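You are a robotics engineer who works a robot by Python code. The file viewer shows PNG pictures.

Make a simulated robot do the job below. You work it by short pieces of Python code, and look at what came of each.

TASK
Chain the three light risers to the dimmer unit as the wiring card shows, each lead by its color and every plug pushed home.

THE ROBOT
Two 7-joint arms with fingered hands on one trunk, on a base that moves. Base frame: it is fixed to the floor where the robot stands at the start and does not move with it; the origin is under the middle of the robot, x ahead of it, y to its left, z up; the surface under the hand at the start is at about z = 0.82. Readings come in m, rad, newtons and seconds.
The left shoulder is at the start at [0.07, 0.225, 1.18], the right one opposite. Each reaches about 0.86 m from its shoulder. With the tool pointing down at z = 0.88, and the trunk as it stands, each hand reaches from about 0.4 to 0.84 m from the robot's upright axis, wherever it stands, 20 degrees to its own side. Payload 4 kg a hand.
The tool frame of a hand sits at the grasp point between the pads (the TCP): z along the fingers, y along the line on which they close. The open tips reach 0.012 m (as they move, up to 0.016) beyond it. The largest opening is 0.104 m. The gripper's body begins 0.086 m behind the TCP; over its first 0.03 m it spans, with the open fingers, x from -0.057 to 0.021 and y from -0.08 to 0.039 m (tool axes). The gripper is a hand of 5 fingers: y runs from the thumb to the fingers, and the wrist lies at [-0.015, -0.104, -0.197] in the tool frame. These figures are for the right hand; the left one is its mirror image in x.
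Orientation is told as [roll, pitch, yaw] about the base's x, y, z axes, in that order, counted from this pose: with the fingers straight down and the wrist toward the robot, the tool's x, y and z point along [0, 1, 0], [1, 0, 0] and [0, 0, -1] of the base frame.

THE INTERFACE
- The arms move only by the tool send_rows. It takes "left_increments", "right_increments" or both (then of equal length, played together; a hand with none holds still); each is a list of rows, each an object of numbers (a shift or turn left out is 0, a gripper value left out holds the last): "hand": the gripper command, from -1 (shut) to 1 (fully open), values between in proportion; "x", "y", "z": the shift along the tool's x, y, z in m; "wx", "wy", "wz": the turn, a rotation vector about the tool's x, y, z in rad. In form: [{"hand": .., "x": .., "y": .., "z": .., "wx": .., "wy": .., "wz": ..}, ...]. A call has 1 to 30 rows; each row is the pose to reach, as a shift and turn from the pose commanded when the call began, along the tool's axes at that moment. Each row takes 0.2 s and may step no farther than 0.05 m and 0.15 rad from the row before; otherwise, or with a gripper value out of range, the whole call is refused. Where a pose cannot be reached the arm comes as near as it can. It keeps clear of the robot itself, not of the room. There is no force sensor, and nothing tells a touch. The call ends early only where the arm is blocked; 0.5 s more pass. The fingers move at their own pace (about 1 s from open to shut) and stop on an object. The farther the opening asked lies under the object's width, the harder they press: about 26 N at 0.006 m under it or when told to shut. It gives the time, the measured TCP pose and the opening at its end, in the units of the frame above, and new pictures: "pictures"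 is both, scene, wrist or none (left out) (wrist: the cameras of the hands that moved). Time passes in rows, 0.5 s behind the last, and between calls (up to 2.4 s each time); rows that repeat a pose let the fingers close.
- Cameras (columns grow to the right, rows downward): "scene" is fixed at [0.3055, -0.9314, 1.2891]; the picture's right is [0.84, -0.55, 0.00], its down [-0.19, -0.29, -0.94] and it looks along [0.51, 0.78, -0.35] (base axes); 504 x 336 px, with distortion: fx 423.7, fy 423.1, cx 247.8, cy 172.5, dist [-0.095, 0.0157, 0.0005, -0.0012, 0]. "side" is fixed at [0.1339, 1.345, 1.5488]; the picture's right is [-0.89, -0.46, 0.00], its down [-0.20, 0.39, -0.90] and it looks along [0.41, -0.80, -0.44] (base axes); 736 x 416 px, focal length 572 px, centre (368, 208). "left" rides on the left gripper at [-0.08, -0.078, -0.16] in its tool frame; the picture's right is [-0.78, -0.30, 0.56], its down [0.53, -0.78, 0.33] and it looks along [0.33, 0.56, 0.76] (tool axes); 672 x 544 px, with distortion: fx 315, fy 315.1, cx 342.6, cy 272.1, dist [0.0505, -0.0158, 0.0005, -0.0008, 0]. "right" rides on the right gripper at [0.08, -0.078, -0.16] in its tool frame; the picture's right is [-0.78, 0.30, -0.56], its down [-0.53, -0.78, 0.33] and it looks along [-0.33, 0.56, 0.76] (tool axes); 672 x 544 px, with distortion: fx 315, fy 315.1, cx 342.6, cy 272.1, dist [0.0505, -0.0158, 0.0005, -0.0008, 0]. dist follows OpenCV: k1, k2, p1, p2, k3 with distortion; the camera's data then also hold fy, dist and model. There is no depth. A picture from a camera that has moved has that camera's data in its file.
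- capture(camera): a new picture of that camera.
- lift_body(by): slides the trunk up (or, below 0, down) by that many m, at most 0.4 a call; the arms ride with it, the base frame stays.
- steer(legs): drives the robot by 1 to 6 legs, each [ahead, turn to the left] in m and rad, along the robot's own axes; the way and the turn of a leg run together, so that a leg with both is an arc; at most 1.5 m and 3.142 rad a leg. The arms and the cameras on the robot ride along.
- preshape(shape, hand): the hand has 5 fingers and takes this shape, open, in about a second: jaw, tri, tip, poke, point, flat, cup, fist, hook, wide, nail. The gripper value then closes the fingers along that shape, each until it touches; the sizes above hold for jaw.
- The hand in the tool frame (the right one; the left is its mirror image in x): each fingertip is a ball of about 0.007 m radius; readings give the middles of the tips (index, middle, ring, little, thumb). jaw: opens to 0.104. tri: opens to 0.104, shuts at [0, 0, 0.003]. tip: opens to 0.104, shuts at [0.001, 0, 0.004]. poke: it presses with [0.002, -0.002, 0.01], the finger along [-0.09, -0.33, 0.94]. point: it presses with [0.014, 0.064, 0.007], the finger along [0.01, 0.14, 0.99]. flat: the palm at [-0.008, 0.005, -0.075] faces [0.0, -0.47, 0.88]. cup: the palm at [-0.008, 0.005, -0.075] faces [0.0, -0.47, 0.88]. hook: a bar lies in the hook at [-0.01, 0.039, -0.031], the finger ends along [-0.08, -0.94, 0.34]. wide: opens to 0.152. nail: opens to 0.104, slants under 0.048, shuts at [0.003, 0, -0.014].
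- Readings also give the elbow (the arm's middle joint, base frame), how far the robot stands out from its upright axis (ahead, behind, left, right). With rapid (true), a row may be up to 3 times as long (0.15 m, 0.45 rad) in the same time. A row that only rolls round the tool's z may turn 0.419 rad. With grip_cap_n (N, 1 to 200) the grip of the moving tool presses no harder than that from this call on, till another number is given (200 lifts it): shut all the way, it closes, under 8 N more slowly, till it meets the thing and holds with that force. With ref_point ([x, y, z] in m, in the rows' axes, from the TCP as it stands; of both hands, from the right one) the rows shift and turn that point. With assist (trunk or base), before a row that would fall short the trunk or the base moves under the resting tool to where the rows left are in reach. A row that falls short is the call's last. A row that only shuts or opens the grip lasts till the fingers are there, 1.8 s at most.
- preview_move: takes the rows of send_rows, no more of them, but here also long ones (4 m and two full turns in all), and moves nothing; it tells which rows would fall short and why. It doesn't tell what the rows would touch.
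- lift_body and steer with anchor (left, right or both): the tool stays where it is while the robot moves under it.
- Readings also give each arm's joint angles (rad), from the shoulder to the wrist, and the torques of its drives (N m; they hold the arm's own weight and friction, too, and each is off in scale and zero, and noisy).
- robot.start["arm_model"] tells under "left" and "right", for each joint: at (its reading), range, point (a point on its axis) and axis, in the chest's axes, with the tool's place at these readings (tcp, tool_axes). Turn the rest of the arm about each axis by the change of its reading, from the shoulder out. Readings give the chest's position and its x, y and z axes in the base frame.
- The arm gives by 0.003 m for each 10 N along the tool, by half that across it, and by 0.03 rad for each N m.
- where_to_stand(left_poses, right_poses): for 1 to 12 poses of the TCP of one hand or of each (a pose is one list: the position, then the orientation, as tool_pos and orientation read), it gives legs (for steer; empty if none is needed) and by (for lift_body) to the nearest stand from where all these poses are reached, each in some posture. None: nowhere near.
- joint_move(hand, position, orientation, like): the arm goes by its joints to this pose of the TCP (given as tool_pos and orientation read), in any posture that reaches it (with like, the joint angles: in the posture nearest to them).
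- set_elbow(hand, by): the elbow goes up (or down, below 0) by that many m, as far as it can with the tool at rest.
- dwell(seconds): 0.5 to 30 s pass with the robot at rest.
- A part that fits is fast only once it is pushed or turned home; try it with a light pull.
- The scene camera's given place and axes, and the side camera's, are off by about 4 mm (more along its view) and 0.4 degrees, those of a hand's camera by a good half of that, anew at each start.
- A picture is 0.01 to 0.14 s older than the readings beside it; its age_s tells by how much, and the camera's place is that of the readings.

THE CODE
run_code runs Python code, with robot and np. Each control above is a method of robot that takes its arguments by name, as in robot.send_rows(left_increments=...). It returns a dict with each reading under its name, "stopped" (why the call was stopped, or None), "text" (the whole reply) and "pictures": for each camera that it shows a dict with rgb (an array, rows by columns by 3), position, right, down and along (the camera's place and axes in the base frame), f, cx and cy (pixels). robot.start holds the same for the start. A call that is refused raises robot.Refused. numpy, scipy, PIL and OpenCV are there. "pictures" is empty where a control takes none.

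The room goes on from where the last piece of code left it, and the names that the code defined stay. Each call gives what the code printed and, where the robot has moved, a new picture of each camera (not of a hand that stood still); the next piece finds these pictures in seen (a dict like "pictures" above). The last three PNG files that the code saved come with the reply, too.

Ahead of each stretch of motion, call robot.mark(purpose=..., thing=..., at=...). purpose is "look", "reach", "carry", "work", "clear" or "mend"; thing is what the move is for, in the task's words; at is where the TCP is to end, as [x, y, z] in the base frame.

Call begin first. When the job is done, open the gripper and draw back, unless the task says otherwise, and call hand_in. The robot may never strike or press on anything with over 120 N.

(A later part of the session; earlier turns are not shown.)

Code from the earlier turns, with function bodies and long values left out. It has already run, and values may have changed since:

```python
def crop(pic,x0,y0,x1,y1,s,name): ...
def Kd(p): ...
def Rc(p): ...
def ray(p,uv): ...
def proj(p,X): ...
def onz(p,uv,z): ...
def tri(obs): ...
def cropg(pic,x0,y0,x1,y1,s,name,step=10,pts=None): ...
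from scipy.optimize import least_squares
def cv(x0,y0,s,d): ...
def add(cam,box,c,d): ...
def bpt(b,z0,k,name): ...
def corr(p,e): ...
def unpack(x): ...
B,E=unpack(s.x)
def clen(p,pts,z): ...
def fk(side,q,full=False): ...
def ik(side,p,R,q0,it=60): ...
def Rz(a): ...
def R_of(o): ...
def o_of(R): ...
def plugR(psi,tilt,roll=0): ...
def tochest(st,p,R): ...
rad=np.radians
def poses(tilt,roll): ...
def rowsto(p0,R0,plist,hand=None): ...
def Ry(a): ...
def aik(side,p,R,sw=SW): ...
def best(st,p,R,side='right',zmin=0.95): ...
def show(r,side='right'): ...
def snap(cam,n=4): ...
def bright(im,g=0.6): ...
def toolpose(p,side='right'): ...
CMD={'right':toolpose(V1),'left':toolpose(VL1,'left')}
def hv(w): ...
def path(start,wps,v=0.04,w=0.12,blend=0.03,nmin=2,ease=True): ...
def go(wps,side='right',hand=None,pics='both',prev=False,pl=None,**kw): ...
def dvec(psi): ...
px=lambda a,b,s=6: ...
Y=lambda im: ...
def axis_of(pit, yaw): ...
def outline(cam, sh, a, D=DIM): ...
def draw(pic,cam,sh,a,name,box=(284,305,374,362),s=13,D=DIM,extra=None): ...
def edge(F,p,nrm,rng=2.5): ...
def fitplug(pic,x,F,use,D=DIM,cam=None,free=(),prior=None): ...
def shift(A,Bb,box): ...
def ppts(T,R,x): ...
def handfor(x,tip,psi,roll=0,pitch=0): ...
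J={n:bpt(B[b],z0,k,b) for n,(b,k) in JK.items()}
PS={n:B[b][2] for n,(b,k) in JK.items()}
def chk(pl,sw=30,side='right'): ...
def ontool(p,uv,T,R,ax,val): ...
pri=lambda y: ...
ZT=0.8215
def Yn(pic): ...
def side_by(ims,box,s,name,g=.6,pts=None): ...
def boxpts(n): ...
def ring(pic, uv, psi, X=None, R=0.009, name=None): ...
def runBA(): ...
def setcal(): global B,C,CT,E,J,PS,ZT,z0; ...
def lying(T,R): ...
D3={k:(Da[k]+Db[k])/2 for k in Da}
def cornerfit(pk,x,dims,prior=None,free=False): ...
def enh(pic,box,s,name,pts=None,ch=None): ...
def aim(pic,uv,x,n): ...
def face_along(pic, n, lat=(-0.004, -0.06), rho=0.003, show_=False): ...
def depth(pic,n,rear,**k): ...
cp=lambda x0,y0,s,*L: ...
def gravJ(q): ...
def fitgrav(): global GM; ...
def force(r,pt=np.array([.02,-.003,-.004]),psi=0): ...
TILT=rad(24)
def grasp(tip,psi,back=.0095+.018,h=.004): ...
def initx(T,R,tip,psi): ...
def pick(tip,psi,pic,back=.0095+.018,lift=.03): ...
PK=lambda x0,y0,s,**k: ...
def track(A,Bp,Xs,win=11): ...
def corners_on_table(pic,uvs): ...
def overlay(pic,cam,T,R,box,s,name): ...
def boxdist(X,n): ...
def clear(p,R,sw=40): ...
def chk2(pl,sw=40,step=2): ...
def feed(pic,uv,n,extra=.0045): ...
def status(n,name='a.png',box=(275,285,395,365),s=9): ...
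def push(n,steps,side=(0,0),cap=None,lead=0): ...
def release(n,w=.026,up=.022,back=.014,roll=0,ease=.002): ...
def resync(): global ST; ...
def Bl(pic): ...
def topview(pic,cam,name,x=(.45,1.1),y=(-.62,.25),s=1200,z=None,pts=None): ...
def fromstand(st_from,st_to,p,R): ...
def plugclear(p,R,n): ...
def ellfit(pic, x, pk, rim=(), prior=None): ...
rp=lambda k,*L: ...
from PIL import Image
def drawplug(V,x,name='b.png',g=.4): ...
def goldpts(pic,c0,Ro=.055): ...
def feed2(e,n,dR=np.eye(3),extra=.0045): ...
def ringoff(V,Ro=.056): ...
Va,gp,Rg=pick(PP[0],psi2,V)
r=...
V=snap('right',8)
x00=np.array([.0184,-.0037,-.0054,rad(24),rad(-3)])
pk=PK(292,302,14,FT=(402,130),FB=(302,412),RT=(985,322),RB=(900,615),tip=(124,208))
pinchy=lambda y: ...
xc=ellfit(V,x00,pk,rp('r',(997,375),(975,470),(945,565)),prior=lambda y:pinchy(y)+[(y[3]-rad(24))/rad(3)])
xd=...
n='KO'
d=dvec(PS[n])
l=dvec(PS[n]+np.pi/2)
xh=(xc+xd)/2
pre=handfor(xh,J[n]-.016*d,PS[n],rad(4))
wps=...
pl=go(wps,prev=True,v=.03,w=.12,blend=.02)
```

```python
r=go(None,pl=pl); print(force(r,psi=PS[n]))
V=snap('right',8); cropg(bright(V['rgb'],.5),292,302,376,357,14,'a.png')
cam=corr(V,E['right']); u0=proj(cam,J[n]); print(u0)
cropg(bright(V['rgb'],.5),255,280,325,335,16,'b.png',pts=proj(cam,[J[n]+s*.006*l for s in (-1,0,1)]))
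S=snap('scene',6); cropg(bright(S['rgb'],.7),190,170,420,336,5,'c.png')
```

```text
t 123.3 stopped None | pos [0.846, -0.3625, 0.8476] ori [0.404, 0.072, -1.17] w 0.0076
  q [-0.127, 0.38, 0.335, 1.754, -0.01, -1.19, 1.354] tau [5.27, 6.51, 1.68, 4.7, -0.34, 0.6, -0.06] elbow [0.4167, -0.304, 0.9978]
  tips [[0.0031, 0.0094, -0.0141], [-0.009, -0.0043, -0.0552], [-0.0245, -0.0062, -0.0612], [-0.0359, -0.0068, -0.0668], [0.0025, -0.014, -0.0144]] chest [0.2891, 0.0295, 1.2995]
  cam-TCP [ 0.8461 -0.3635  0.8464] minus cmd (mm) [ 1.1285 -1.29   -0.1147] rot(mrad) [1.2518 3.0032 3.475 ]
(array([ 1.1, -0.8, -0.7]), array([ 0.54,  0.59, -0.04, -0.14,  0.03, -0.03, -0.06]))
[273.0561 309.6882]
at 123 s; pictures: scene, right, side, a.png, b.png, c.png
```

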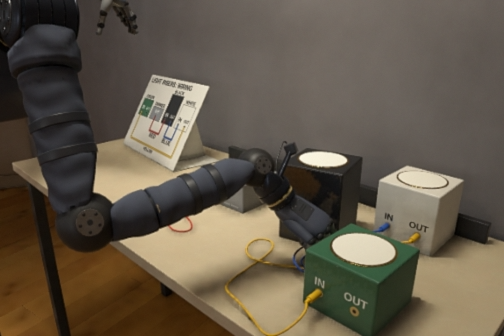

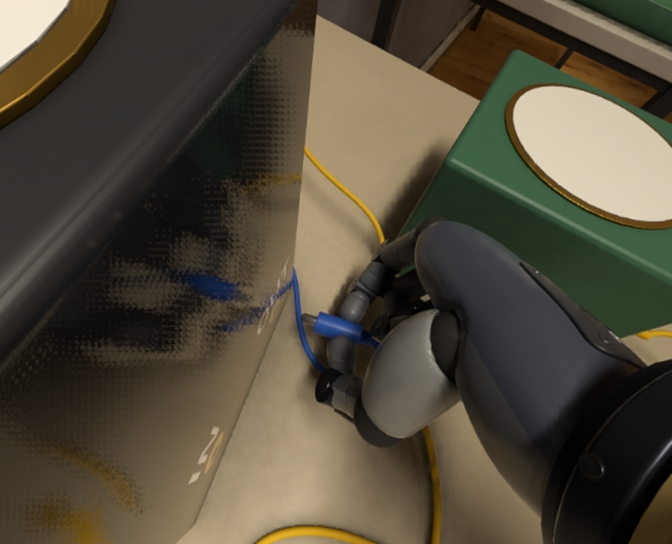

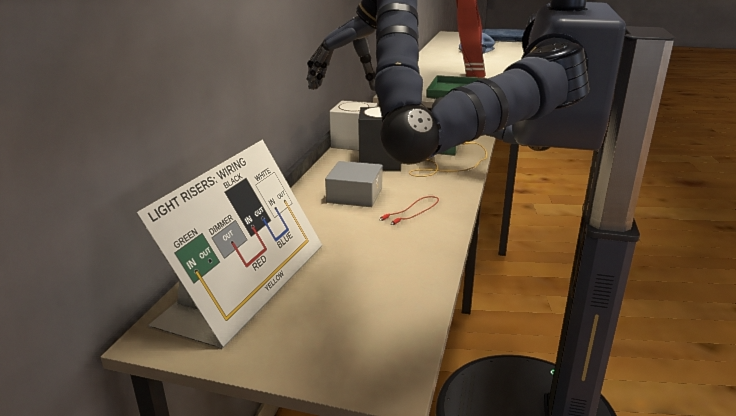

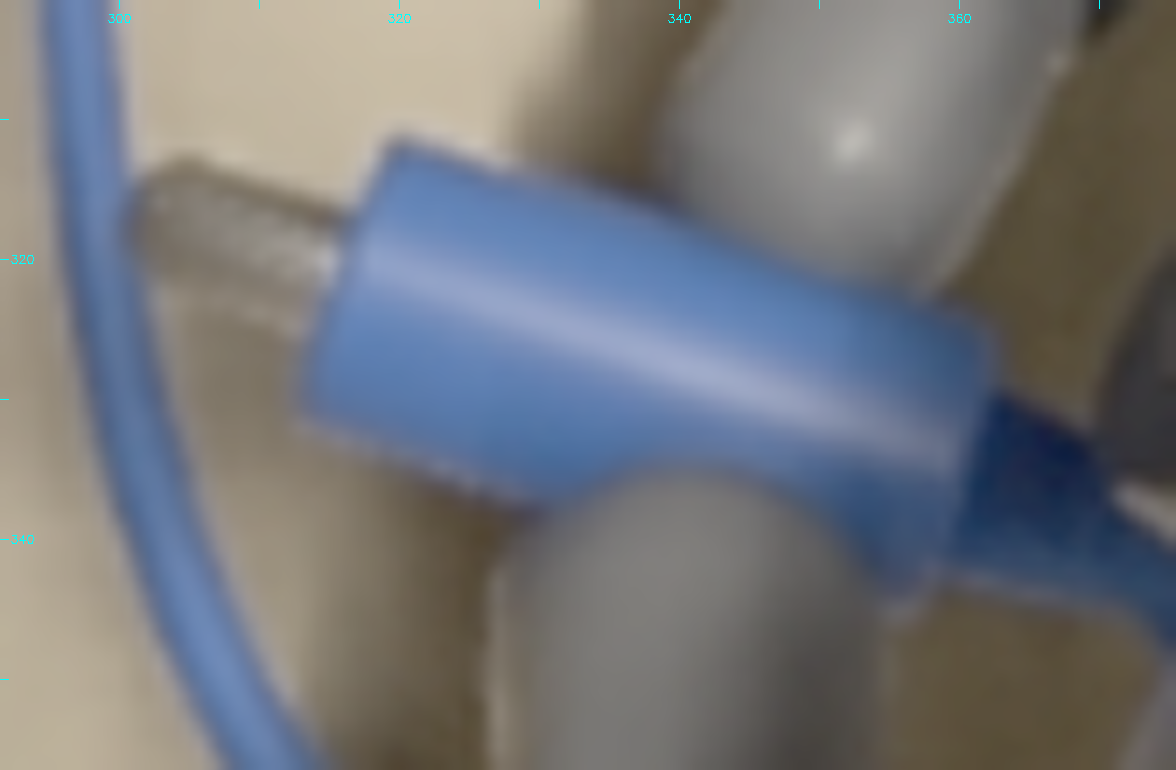

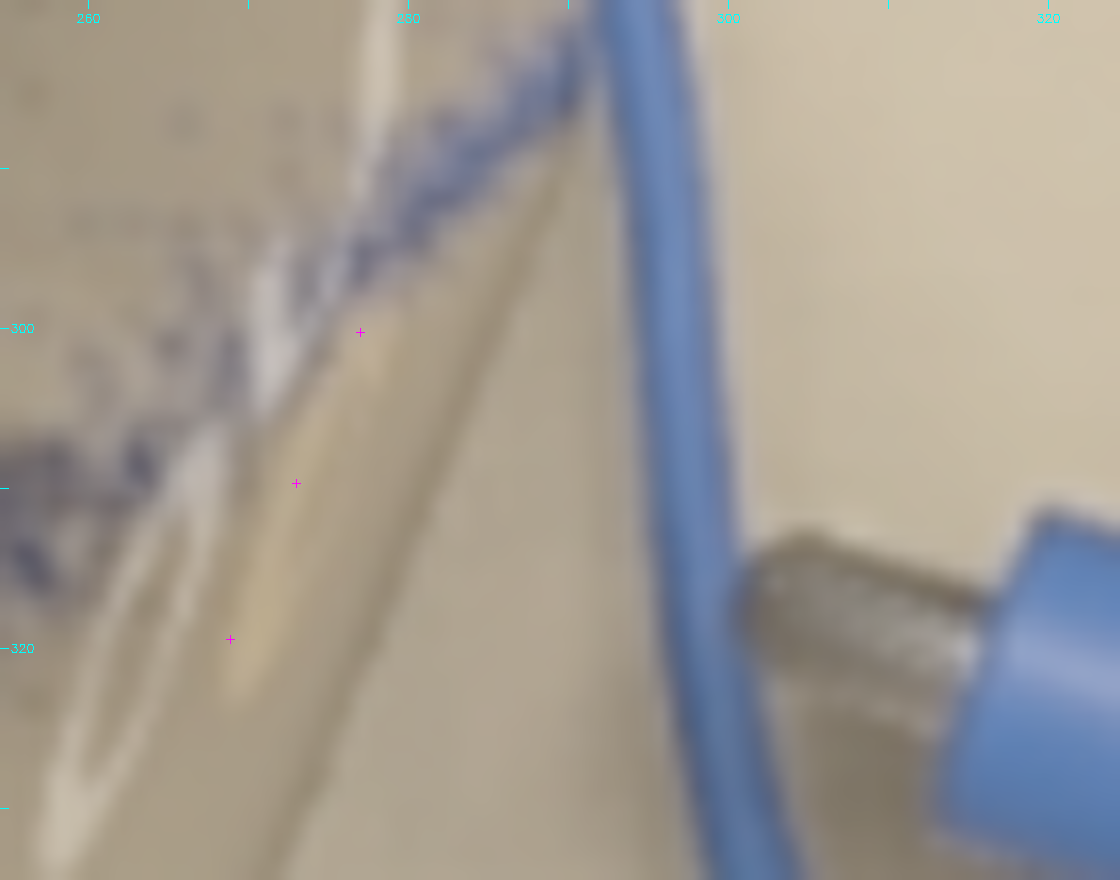

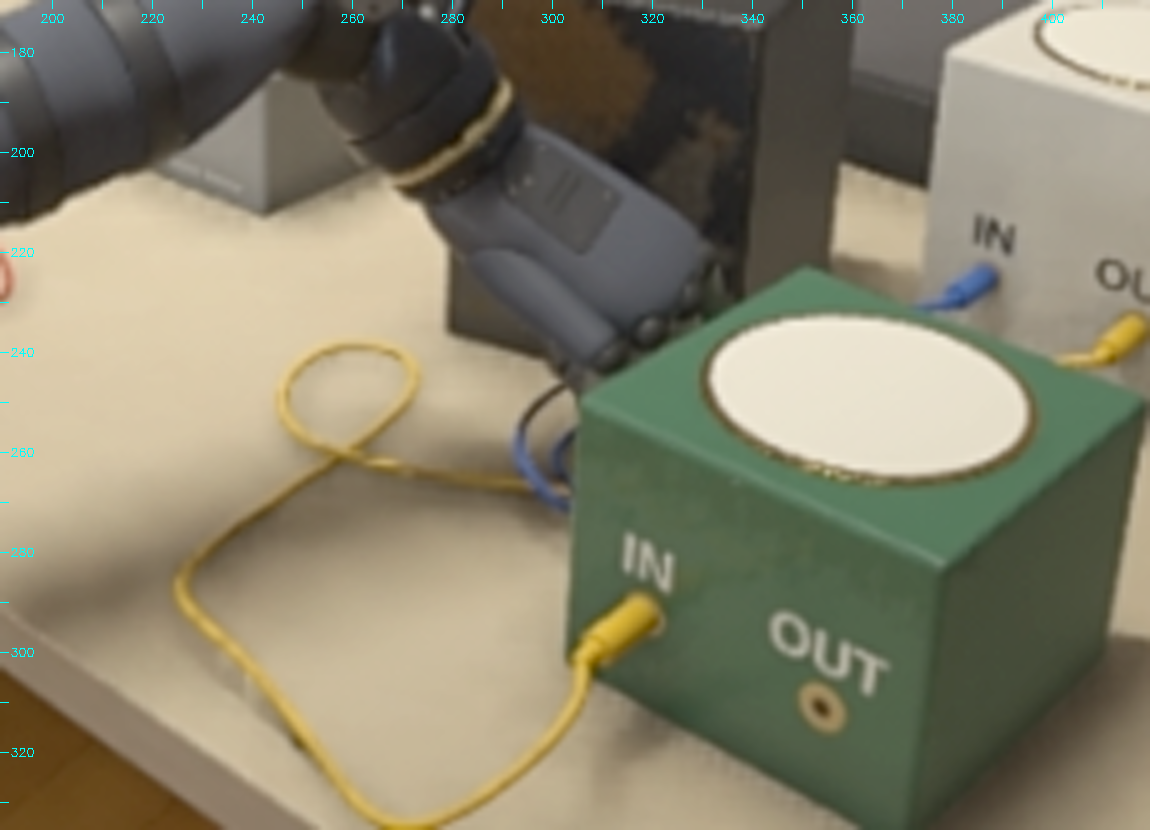

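```python
V=snap('right',24); rgb=V['rgb'].astype(float); G=(rgb[...,0]+rgb[...,1])/2-rgb[...,2]
sub=G[290:335,255:295]; print(sub.min(),sub.max())
Gi=np.clip((G-18)/(sub.max()-18),0,1)*255
cropg(np.dstack([Gi]*3).astype(np.uint8),255,290,295,335,20,'b.png',pts=proj(cam,[J[n]+.008*(np.cos(t)*l+np.sin(t)*np.array([0,0,1])) for t in np.linspace(0,6.28,16)]))
pk=PK(292,302,14,FT=(396,134),FB=(295,418),RT=(985,322),RB=(902,615),tip=(124,212))
xc=ellfit(V,xh,pk,rp('r',(997,375),(975,470),(945,565)),prior=lambda y:pinchy(y)+[(y[3]-rad(24))/rad(3)])
xd,_,_=fitplug(V,xc,Bl(V),dict(top=[0,1,2,3,11],bot=range(0,4),front=range(6),rear=[0,3]),D=D3,prior=lambda y:pinchy(y)+[(y[3]-rad(24))/rad(2)])
```

```text
-39.5 46.5
sh [18.6443 -3.1891 -6.804 ] pit,yaw [21.0775 -4.5737] tip [27.4045 -3.9401 -3.4276] pinch [  3.7623  -1.9132 -12.5397] rms 0.96 sd [0.3 0.3 0.6] 1.4
sh(mm) [19.0734 -3.5793 -7.3876] pit,yaw [24.2306 -3.3112] sd [0.3958 0.3664 0.7222] [1.5827 0.7999] rms 1.38 {}
   tip(mm) [27.6476 -4.1232 -3.5287]
at 123 s; pictures: b.png
```

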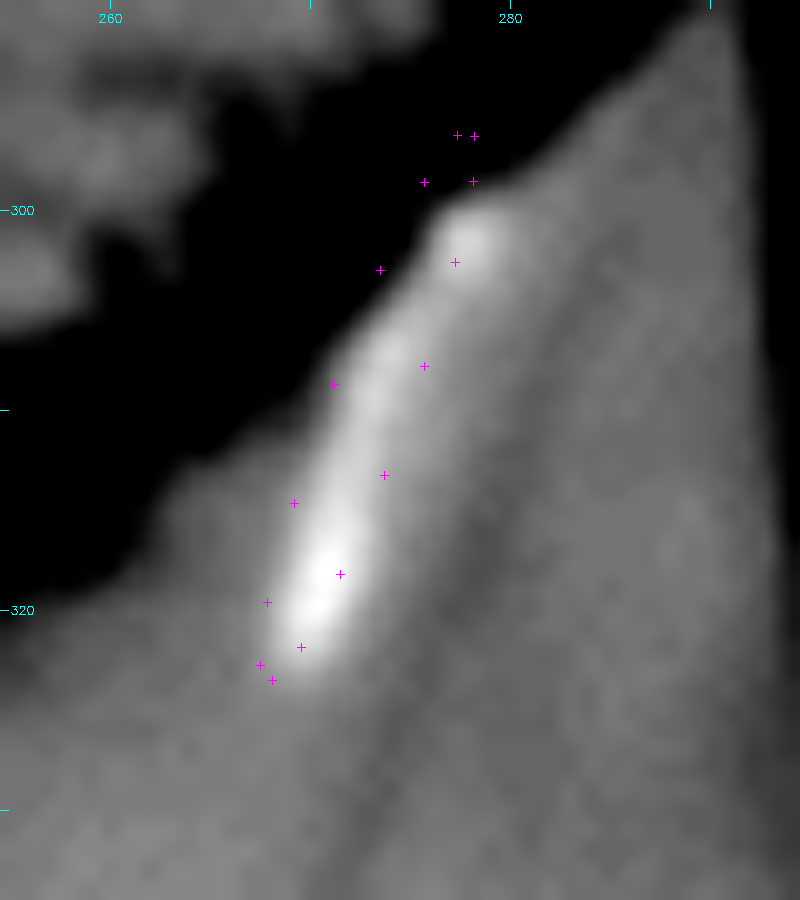

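```python
ca=corr(Va,E['right']); u=proj(ca,J['DO']); print(u)
for Rr in (.008,.009):
    uv,dr,sd=ring(dict(ca),u,PS['DO'],J['DO'],R=Rr); print(Rr,uv,dr,sd,'mm/px',np.linalg.norm(J['DO']-ca['position'])/315*1000)
uI=proj(cam,J['KI']); print(uI)
Gi=np.clip((G-20)/(G[440:490,195:225].max()-20),0,1)*255
x0_,y0_=int(uI[0])-22,int(uI[1])-25
cropg(np.dstack([Gi]*3).astype(np.uint8),x0_,y0_,x0_+44,y0_+50,18,'b.png',pts=proj(cam,[J['KI']+.008*(np.cos(t)*l+np.sin(t)*np.array([0,0,1])) for t in np.linspace(0,6.28,17)]))
cropg(bright(V['rgb'],.7),170,240,320,544,4,'a.png',pts=proj(cam,[J[k]+[0,0,z]+s*l for k,s in (('KI',.035),('KO',-.035)) for z in (-.0385,0,.05)]))
```

```text
[357.2043  88.5197]
0.008 [357.9473  88.6579] 0.08038683649382095 0.05208507193242237 mm/px 0.9264737674444617
0.009 [357.927   88.7158] -0.8018193953564468 0.09028828407587056 mm/px 0.9264737674444617
[212.3462 452.4286]
at 123 s; pictures: b.png, a.png
```

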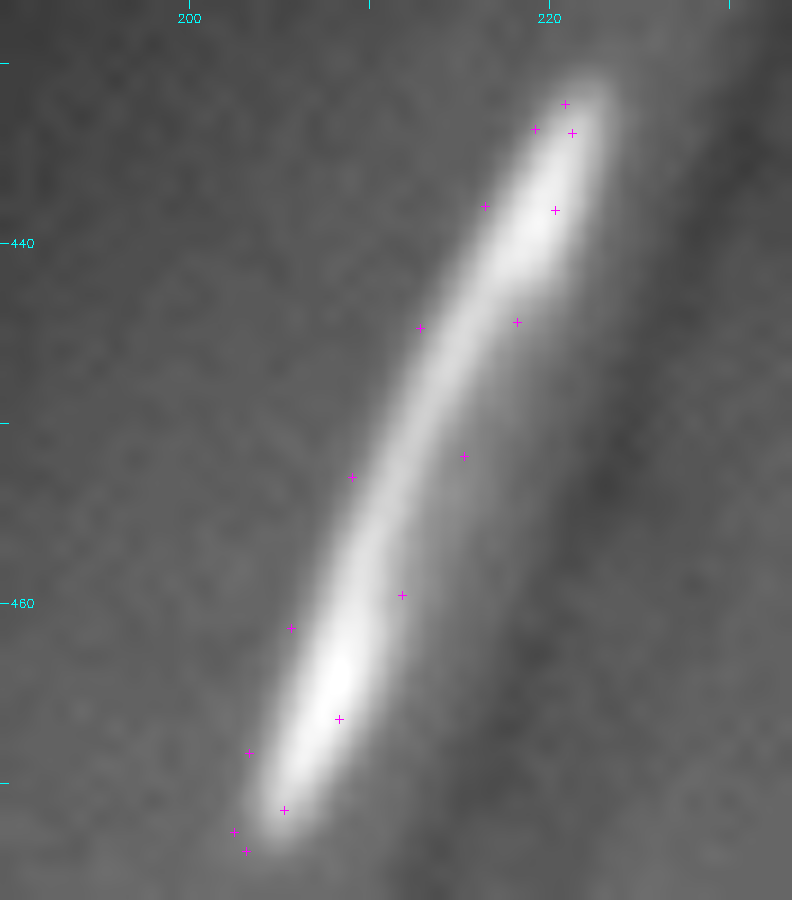

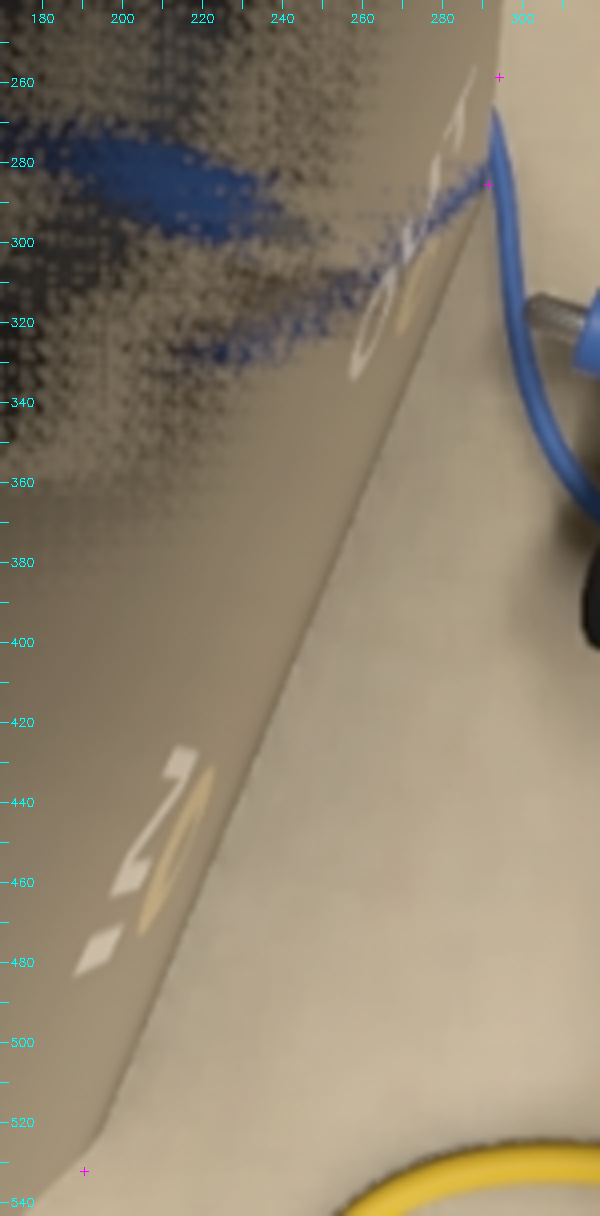

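```python
xh=(xc+xd+xh)/3; print(xh)
S0=snap('scene',12)
robot.mark(purpose='work',thing='push blue plug into black OUT',at=[float(v) for v in CMD['right'][0]+.027*d])
r=feed(V,(274.5,309.7),n); V=status(n)
```

```text
[ 0.0187 -0.0031 -0.0067  0.4001 -0.0635]
jack seen - model [-0.7 -0.3  0. ] tip-jack (along,left,up) [-14.7  -0.8   0.8] axis yaw,up [0.8 0.5]
t 124.7 stopped None | pos [0.8631, -0.355, 0.8467] ori [0.404, 0.07, -1.168] w 0.0063
  q [-0.07, 0.374, 0.305, 1.709, -0.035, -1.194, 1.356] tau [6.24, 5.63, 1.36, 5.1, -0.24, 0.66, -0.01] elbow [0.4323, -0.2985, 0.9924]
  tips [[0.0045, 0.0086, -0.0126], [-0.009, -0.0043, -0.0552], [-0.0245, -0.0062, -0.0612], [-0.0359, -0.0068, -0.0668], [0.0026, -0.0134, -0.016]] chest [0.2888, 0.0294, 1.2995]
  cam-TCP [ 0.8633 -0.3554  0.8466] minus cmd (mm) [ 1.3859 -2.2445  0.9733] rot(mrad) [-0.6381  1.472   5.1331]
force (array([ 1.4, -0.1, -0.2]), array([ 0.57, -0.01,  0.01, -0.09,  0.  , -0.05, -0.01]))
tip (no slip) - jack [ 3.6 -1.2  1.1]
at 125 s; pictures: scene, right, side, a.png
```

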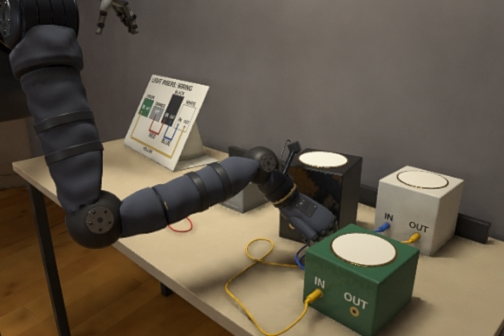

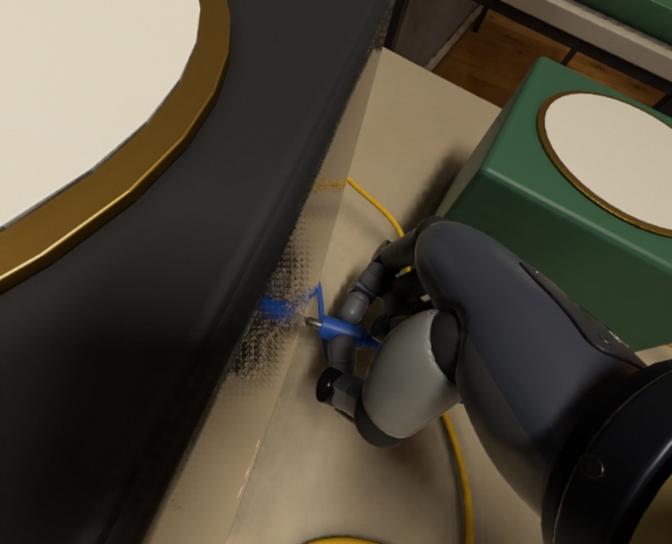

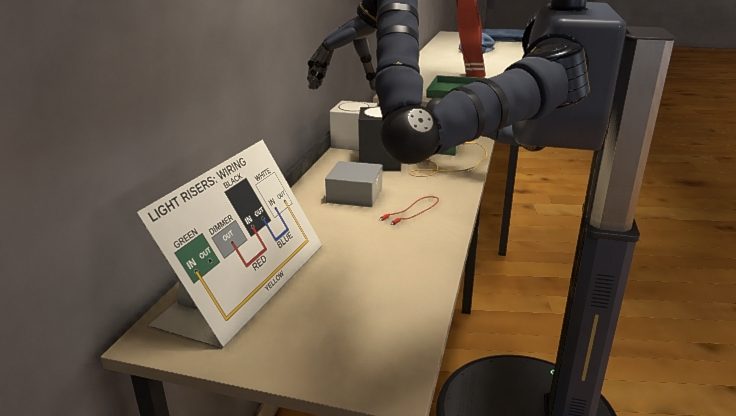

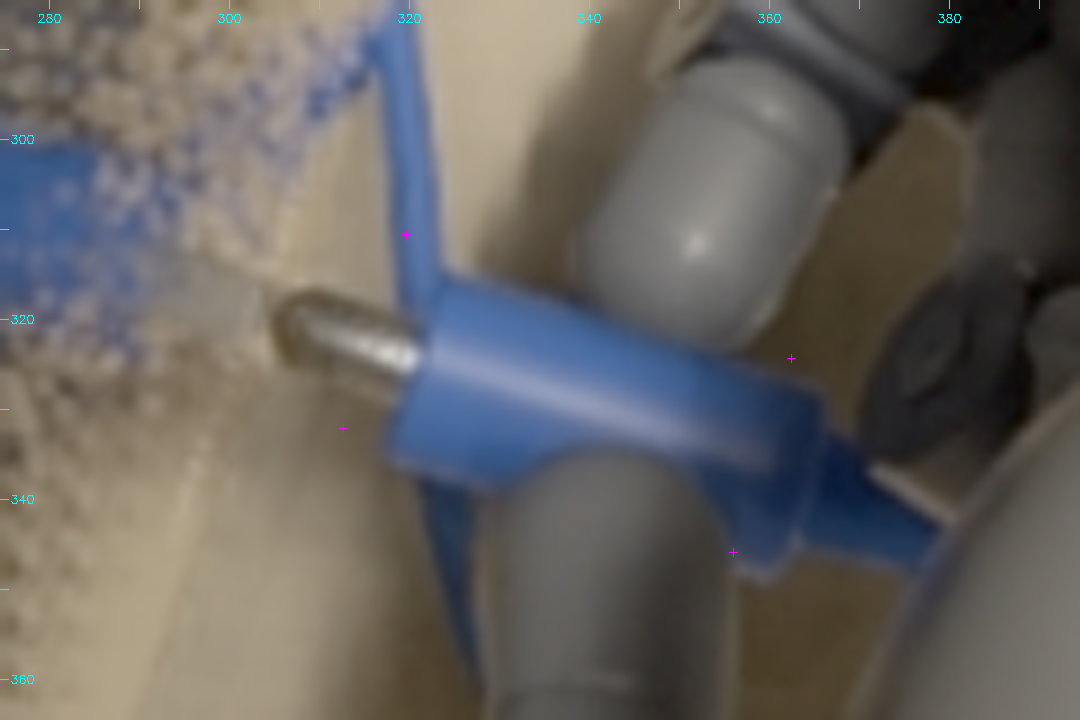

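```python
V=snap('right',24); cam=corr(V,E['right']); rgb=V['rgb'].astype(float); G=(rgb[...,0]+rgb[...,1])/2-rgb[...,2]
circ=lambda c,R_,N=17:[c+R_*(np.cos(t)*l+np.sin(t)*np.array([0,0,1])) for t in np.linspace(0,6.283,N)]
cropg(bright(V['rgb'],.6),280,295,335,345,20,'a.png',pts=proj(cam,circ(J[n]-.0007*d-.0003*l,.008,9)))
uI=proj(cam,J['KI']); print(uI)
Gi=np.clip((G-20)/(G[int(uI[1])-20:int(uI[1])+20,int(uI[0])-10:int(uI[0])+10].max()-20),0,1)*255
x0_,y0_=int(uI[0])-22,int(uI[1])-27
cropg(np.dstack([Gi]*3).astype(np.uint8),x0_,y0_,x0_+44,y0_+54,16,'b.png',pts=proj(cam,circ(J['KI']-.0007*d-.0003*l,.008)))
cropg(bright(V['rgb'],.5),292,302,376,357,14,'c.png')
```

```text
[253.4104 465.3277]
at 125 s; pictures: a.png, b.png, c.png
```

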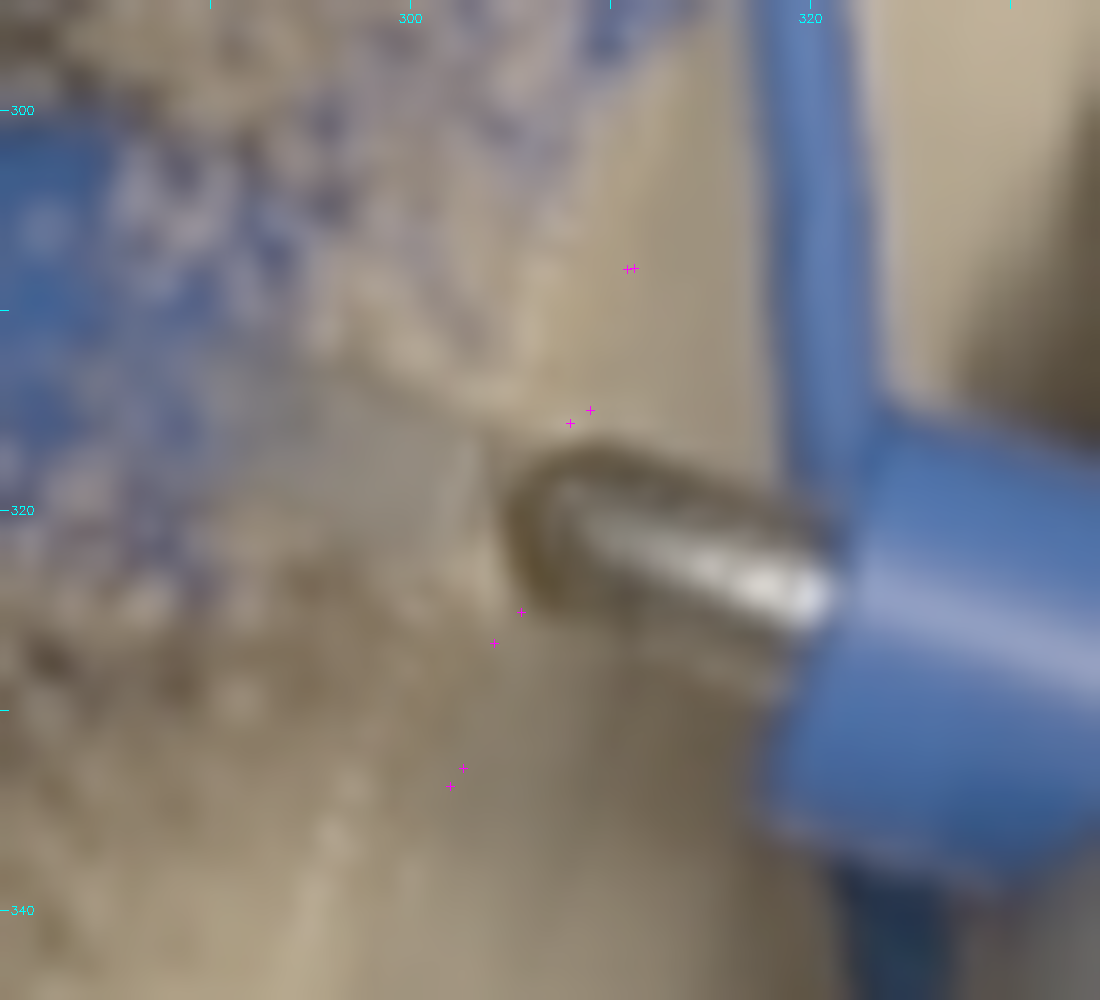

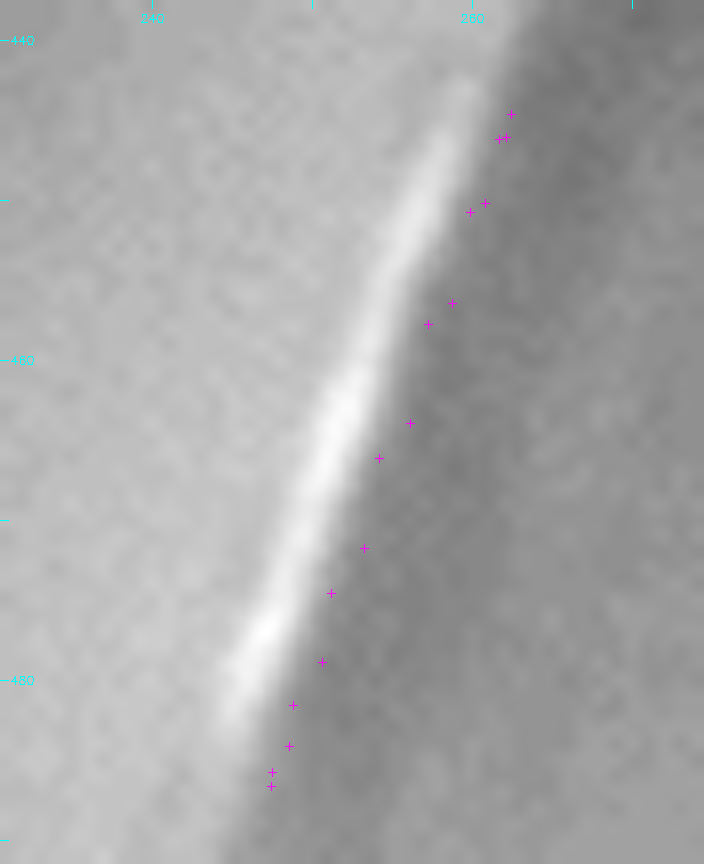

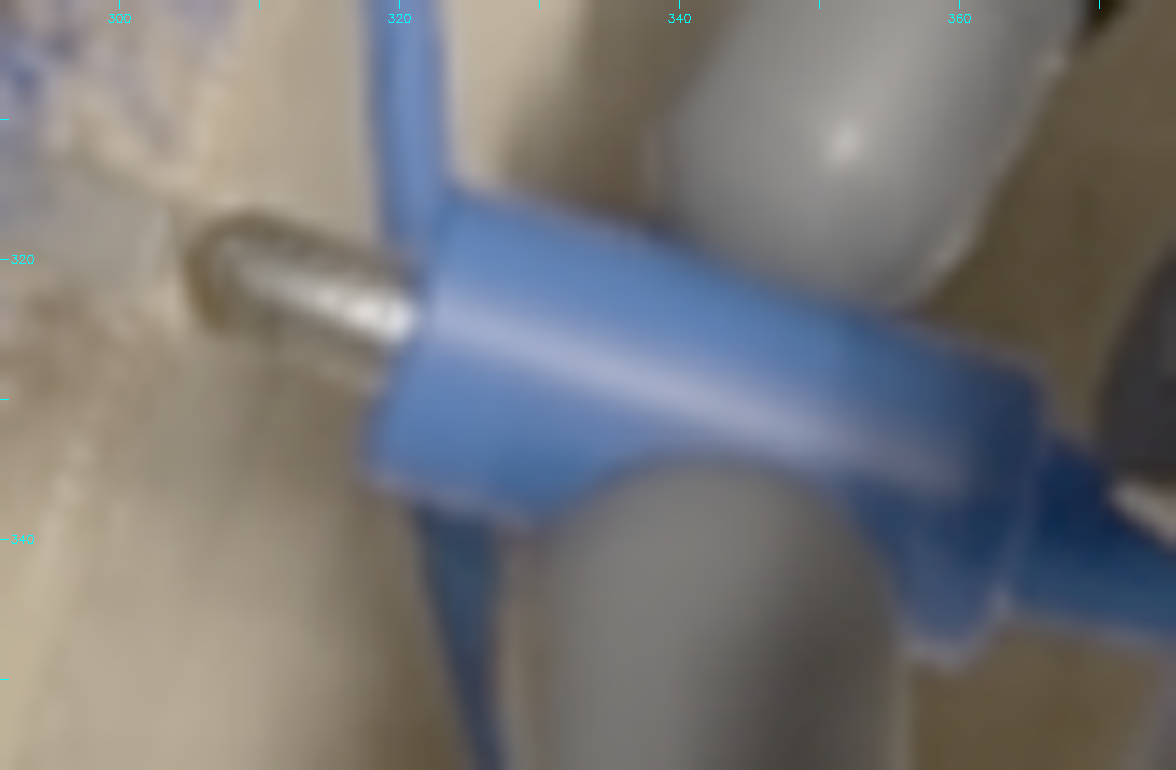

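```python
pk=PK(292,302,14,FT=(452,183),FB=(360,468),RT=(1035,368),RB=(950,665),tip=(183,258))
pinchy=lambda y:[((y[:3]-axis_of(*y[3:5])*.0125)[1]+.0024)/.0008]
xc=ellfit(V,xh,pk,rp('r',(1044,420),(1028,510),(1000,605)),prior=lambda y:pinchy(y)+[(y[3]-rad(23))/rad(4)])
xd,_,_=fitplug(V,xc,Bl(V),dict(top=[1,2,3,10,11],bot=range(1,3),front=range(1,5),rear=[0,1]),D=D3,prior=lambda y:pinchy(y)+[(y[3]-rad(23))/rad(3)])
drawplug(V,xc,'a.png')
cK=(J['KI']+J['KO'])/2+.07*d; cK[2]=ZT+.1785
def ringoff(V,c,xs,Ro=.056):
    cam=corr(V,E['right']); g=goldpts(V,c)
    def rs(y):
        P=np.array([onz(cam,u,y[2]) for u in g[:,0]])[:,:2]; return (np.linalg.norm(P-y[:2],axis=1)-Ro)*1000
    s=least_squares(rs,c,x_scale=.001,loss='soft_l1',f_scale=.3); off=s.x-c
    print(len(g),'ring off',(Rz(PS[n]).T@off*1000).round(2),np.std(s.fun).round(2)); return off
T,R=toolpose(V)
try: off=ringoff(V,cK,None)
except Exception as e: print(e)
for x in (xc,xd):
    print('tip-J',(Rz(PS[n]).T@(T+R@(x[:3]+axis_of(*x[3:5])*D3['Lt'])-J[n])*1000).round(1),np.degrees((Rz(PS[n]).T@R@axis_of(*x[3:5]))[1:]).round(1))
print(r['right_tool_pos'],T,CMD['right'][0])
```

```text
sh [14.8906 -3.0147 -5.351 ] pit,yaw [20.4804 -4.654 ] tip [23.6844 -3.7789 -2.0666] pinch [ -0.0487  -1.7165 -10.9307] rms 0.7 sd [0.4 0.3 0.6] 1.5
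sh(mm) [16.2384 -4.1147 -7.8933] pit,yaw [21.6564 -4.5444] sd [0.567  0.5234 1.0234] [1.74   0.7681] rms 1.48 {}
   tip(mm) [24.9644 -4.861  -4.4286]
13 ring off [-0.16  0.84  2.82] 0.05
tip-J [ 0.6 -0.8 -1.2] [1.7 3. ]
tip-J [0.9 0.1 1.5] [1.7 1.8]
[0.8631, -0.355, 0.8467] [ 0.8633 -0.3554  0.8466] [ 0.8619 -0.3532  0.8457]
at 125 s; pictures: a.png
```

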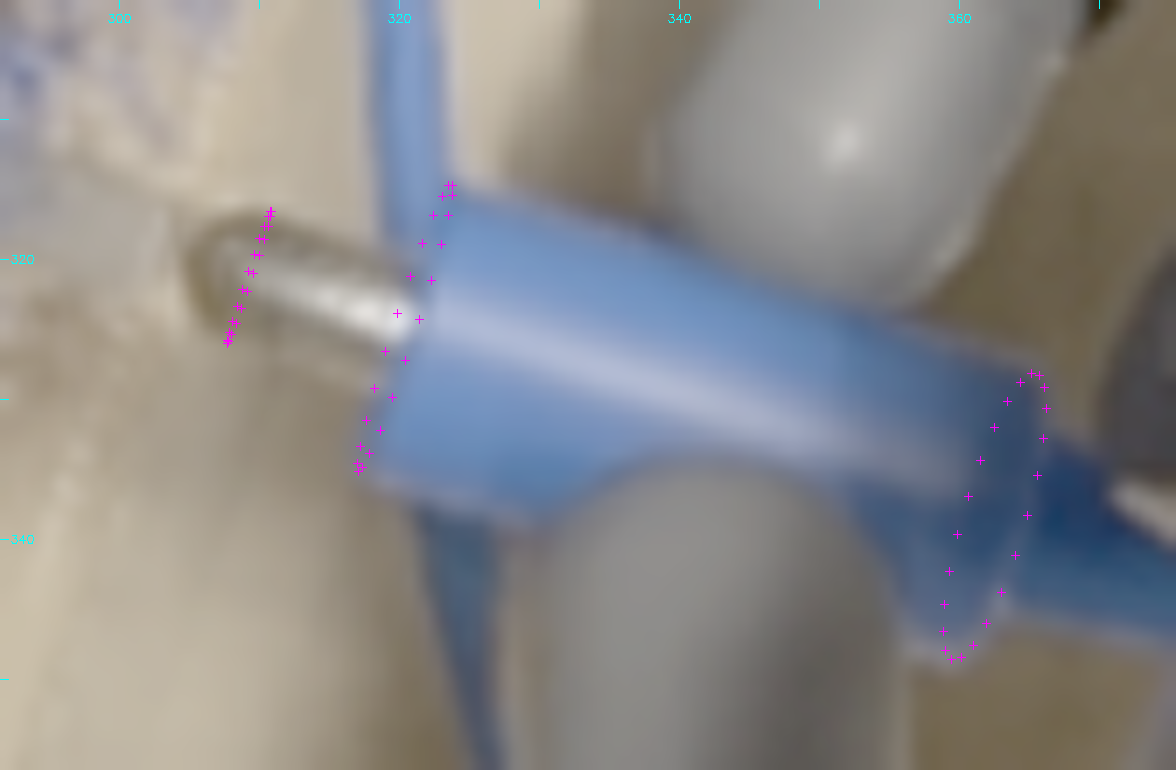

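```python
xh=xc.copy()
r=push(n,(.001,.0025,.004),cap=14,lead=1); V=status(n,box=(285,295,385,360),s=11)
```

```text
t 125.9 stopped None | pos [0.8641, -0.3525, 0.847] ori [0.404, 0.072, -1.17] w 0.0051
  q [-0.063, 0.37, 0.3, 1.703, -0.042, -1.197, 1.358] tau [8.34, 5.19, 0.97, 5.83, 0.14, 1.37, 0.15] elbow [0.4368, -0.2941, 0.9938]
  tips [[0.0045, 0.0086, -0.0126], [-0.0093, -0.0034, -0.0583], [-0.0247, -0.0046, -0.0653], [-0.0377, -0.0051, -0.0709], [0.0022, -0.0128, -0.0152]] chest [0.2885, 0.0298, 1.299]
  cam-TCP [ 0.8629 -0.3528  0.8459] minus cmd (mm) [-2.6467 -1.3413  0.2424] rot(mrad) [1.278  1.9839 4.5765]
force (array([ 5.7, -0.6, -0.3]), array([ 0.71, -0.22,  0.29, -0.14,  0.06, -0.09,  0.04]))
tip (no slip) - jack [ 1.4  1.8 -1.9]
at 126 s; pictures: scene, side, a.png
```

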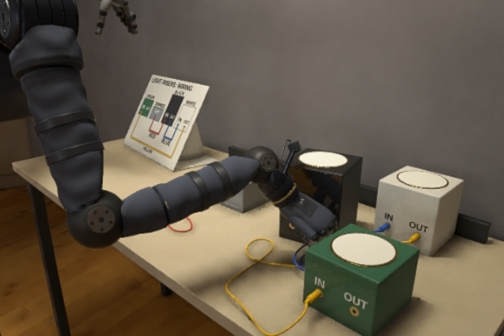

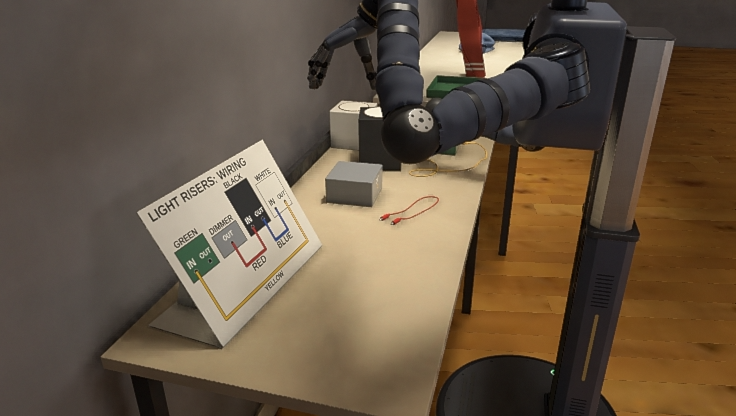

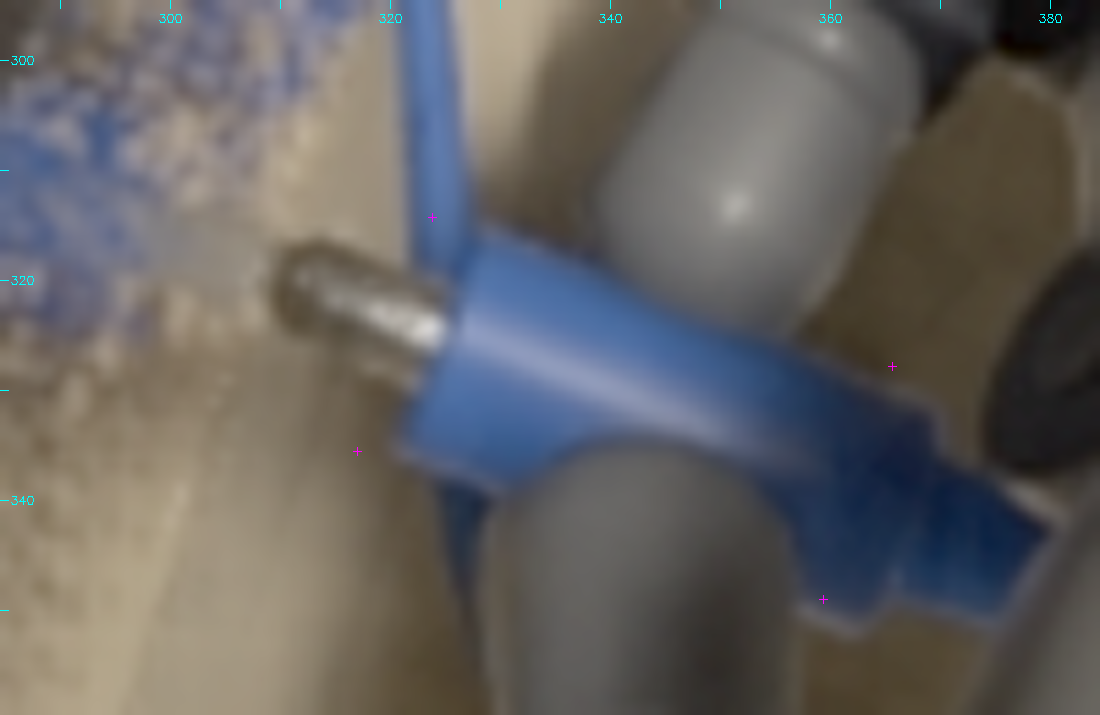

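```python
V=snap('right',24); cam=corr(V,E['right']); rgb=V['rgb'].astype(float); G=(rgb[...,0]+rgb[...,1])/2-rgb[...,2]
cropg(bright(V['rgb'],.45),298,304,382,359,14,'a.png')
uI=proj(cam,J['KI']); print(uI,proj(cam,J['KO']))
Gi=np.clip((G-20)/(G[int(uI[1])-20:int(uI[1])+20,int(uI[0])-10:int(uI[0])+10].max()-20),0,1)*255
x0_,y0_=int(uI[0])-22,int(uI[1])-27
cropg(np.dstack([Gi]*3).astype(np.uint8),x0_,y0_,x0_+44,y0_+54,16,'b.png',pts=proj(cam,circ(J['KI'],.008)))
Image.fromarray(bright(V['rgb'],.55)).resize((1344,1088),Image.BICUBIC).save('c.png')
ringoff(V,cK,None); Vm=V
```

```text
[257.4258 459.336 ] [308.2245 316.5929]
14 ring off [-1.74  1.79  2.35] 0.06
at 126 s; pictures: a.png, b.png, c.png
```

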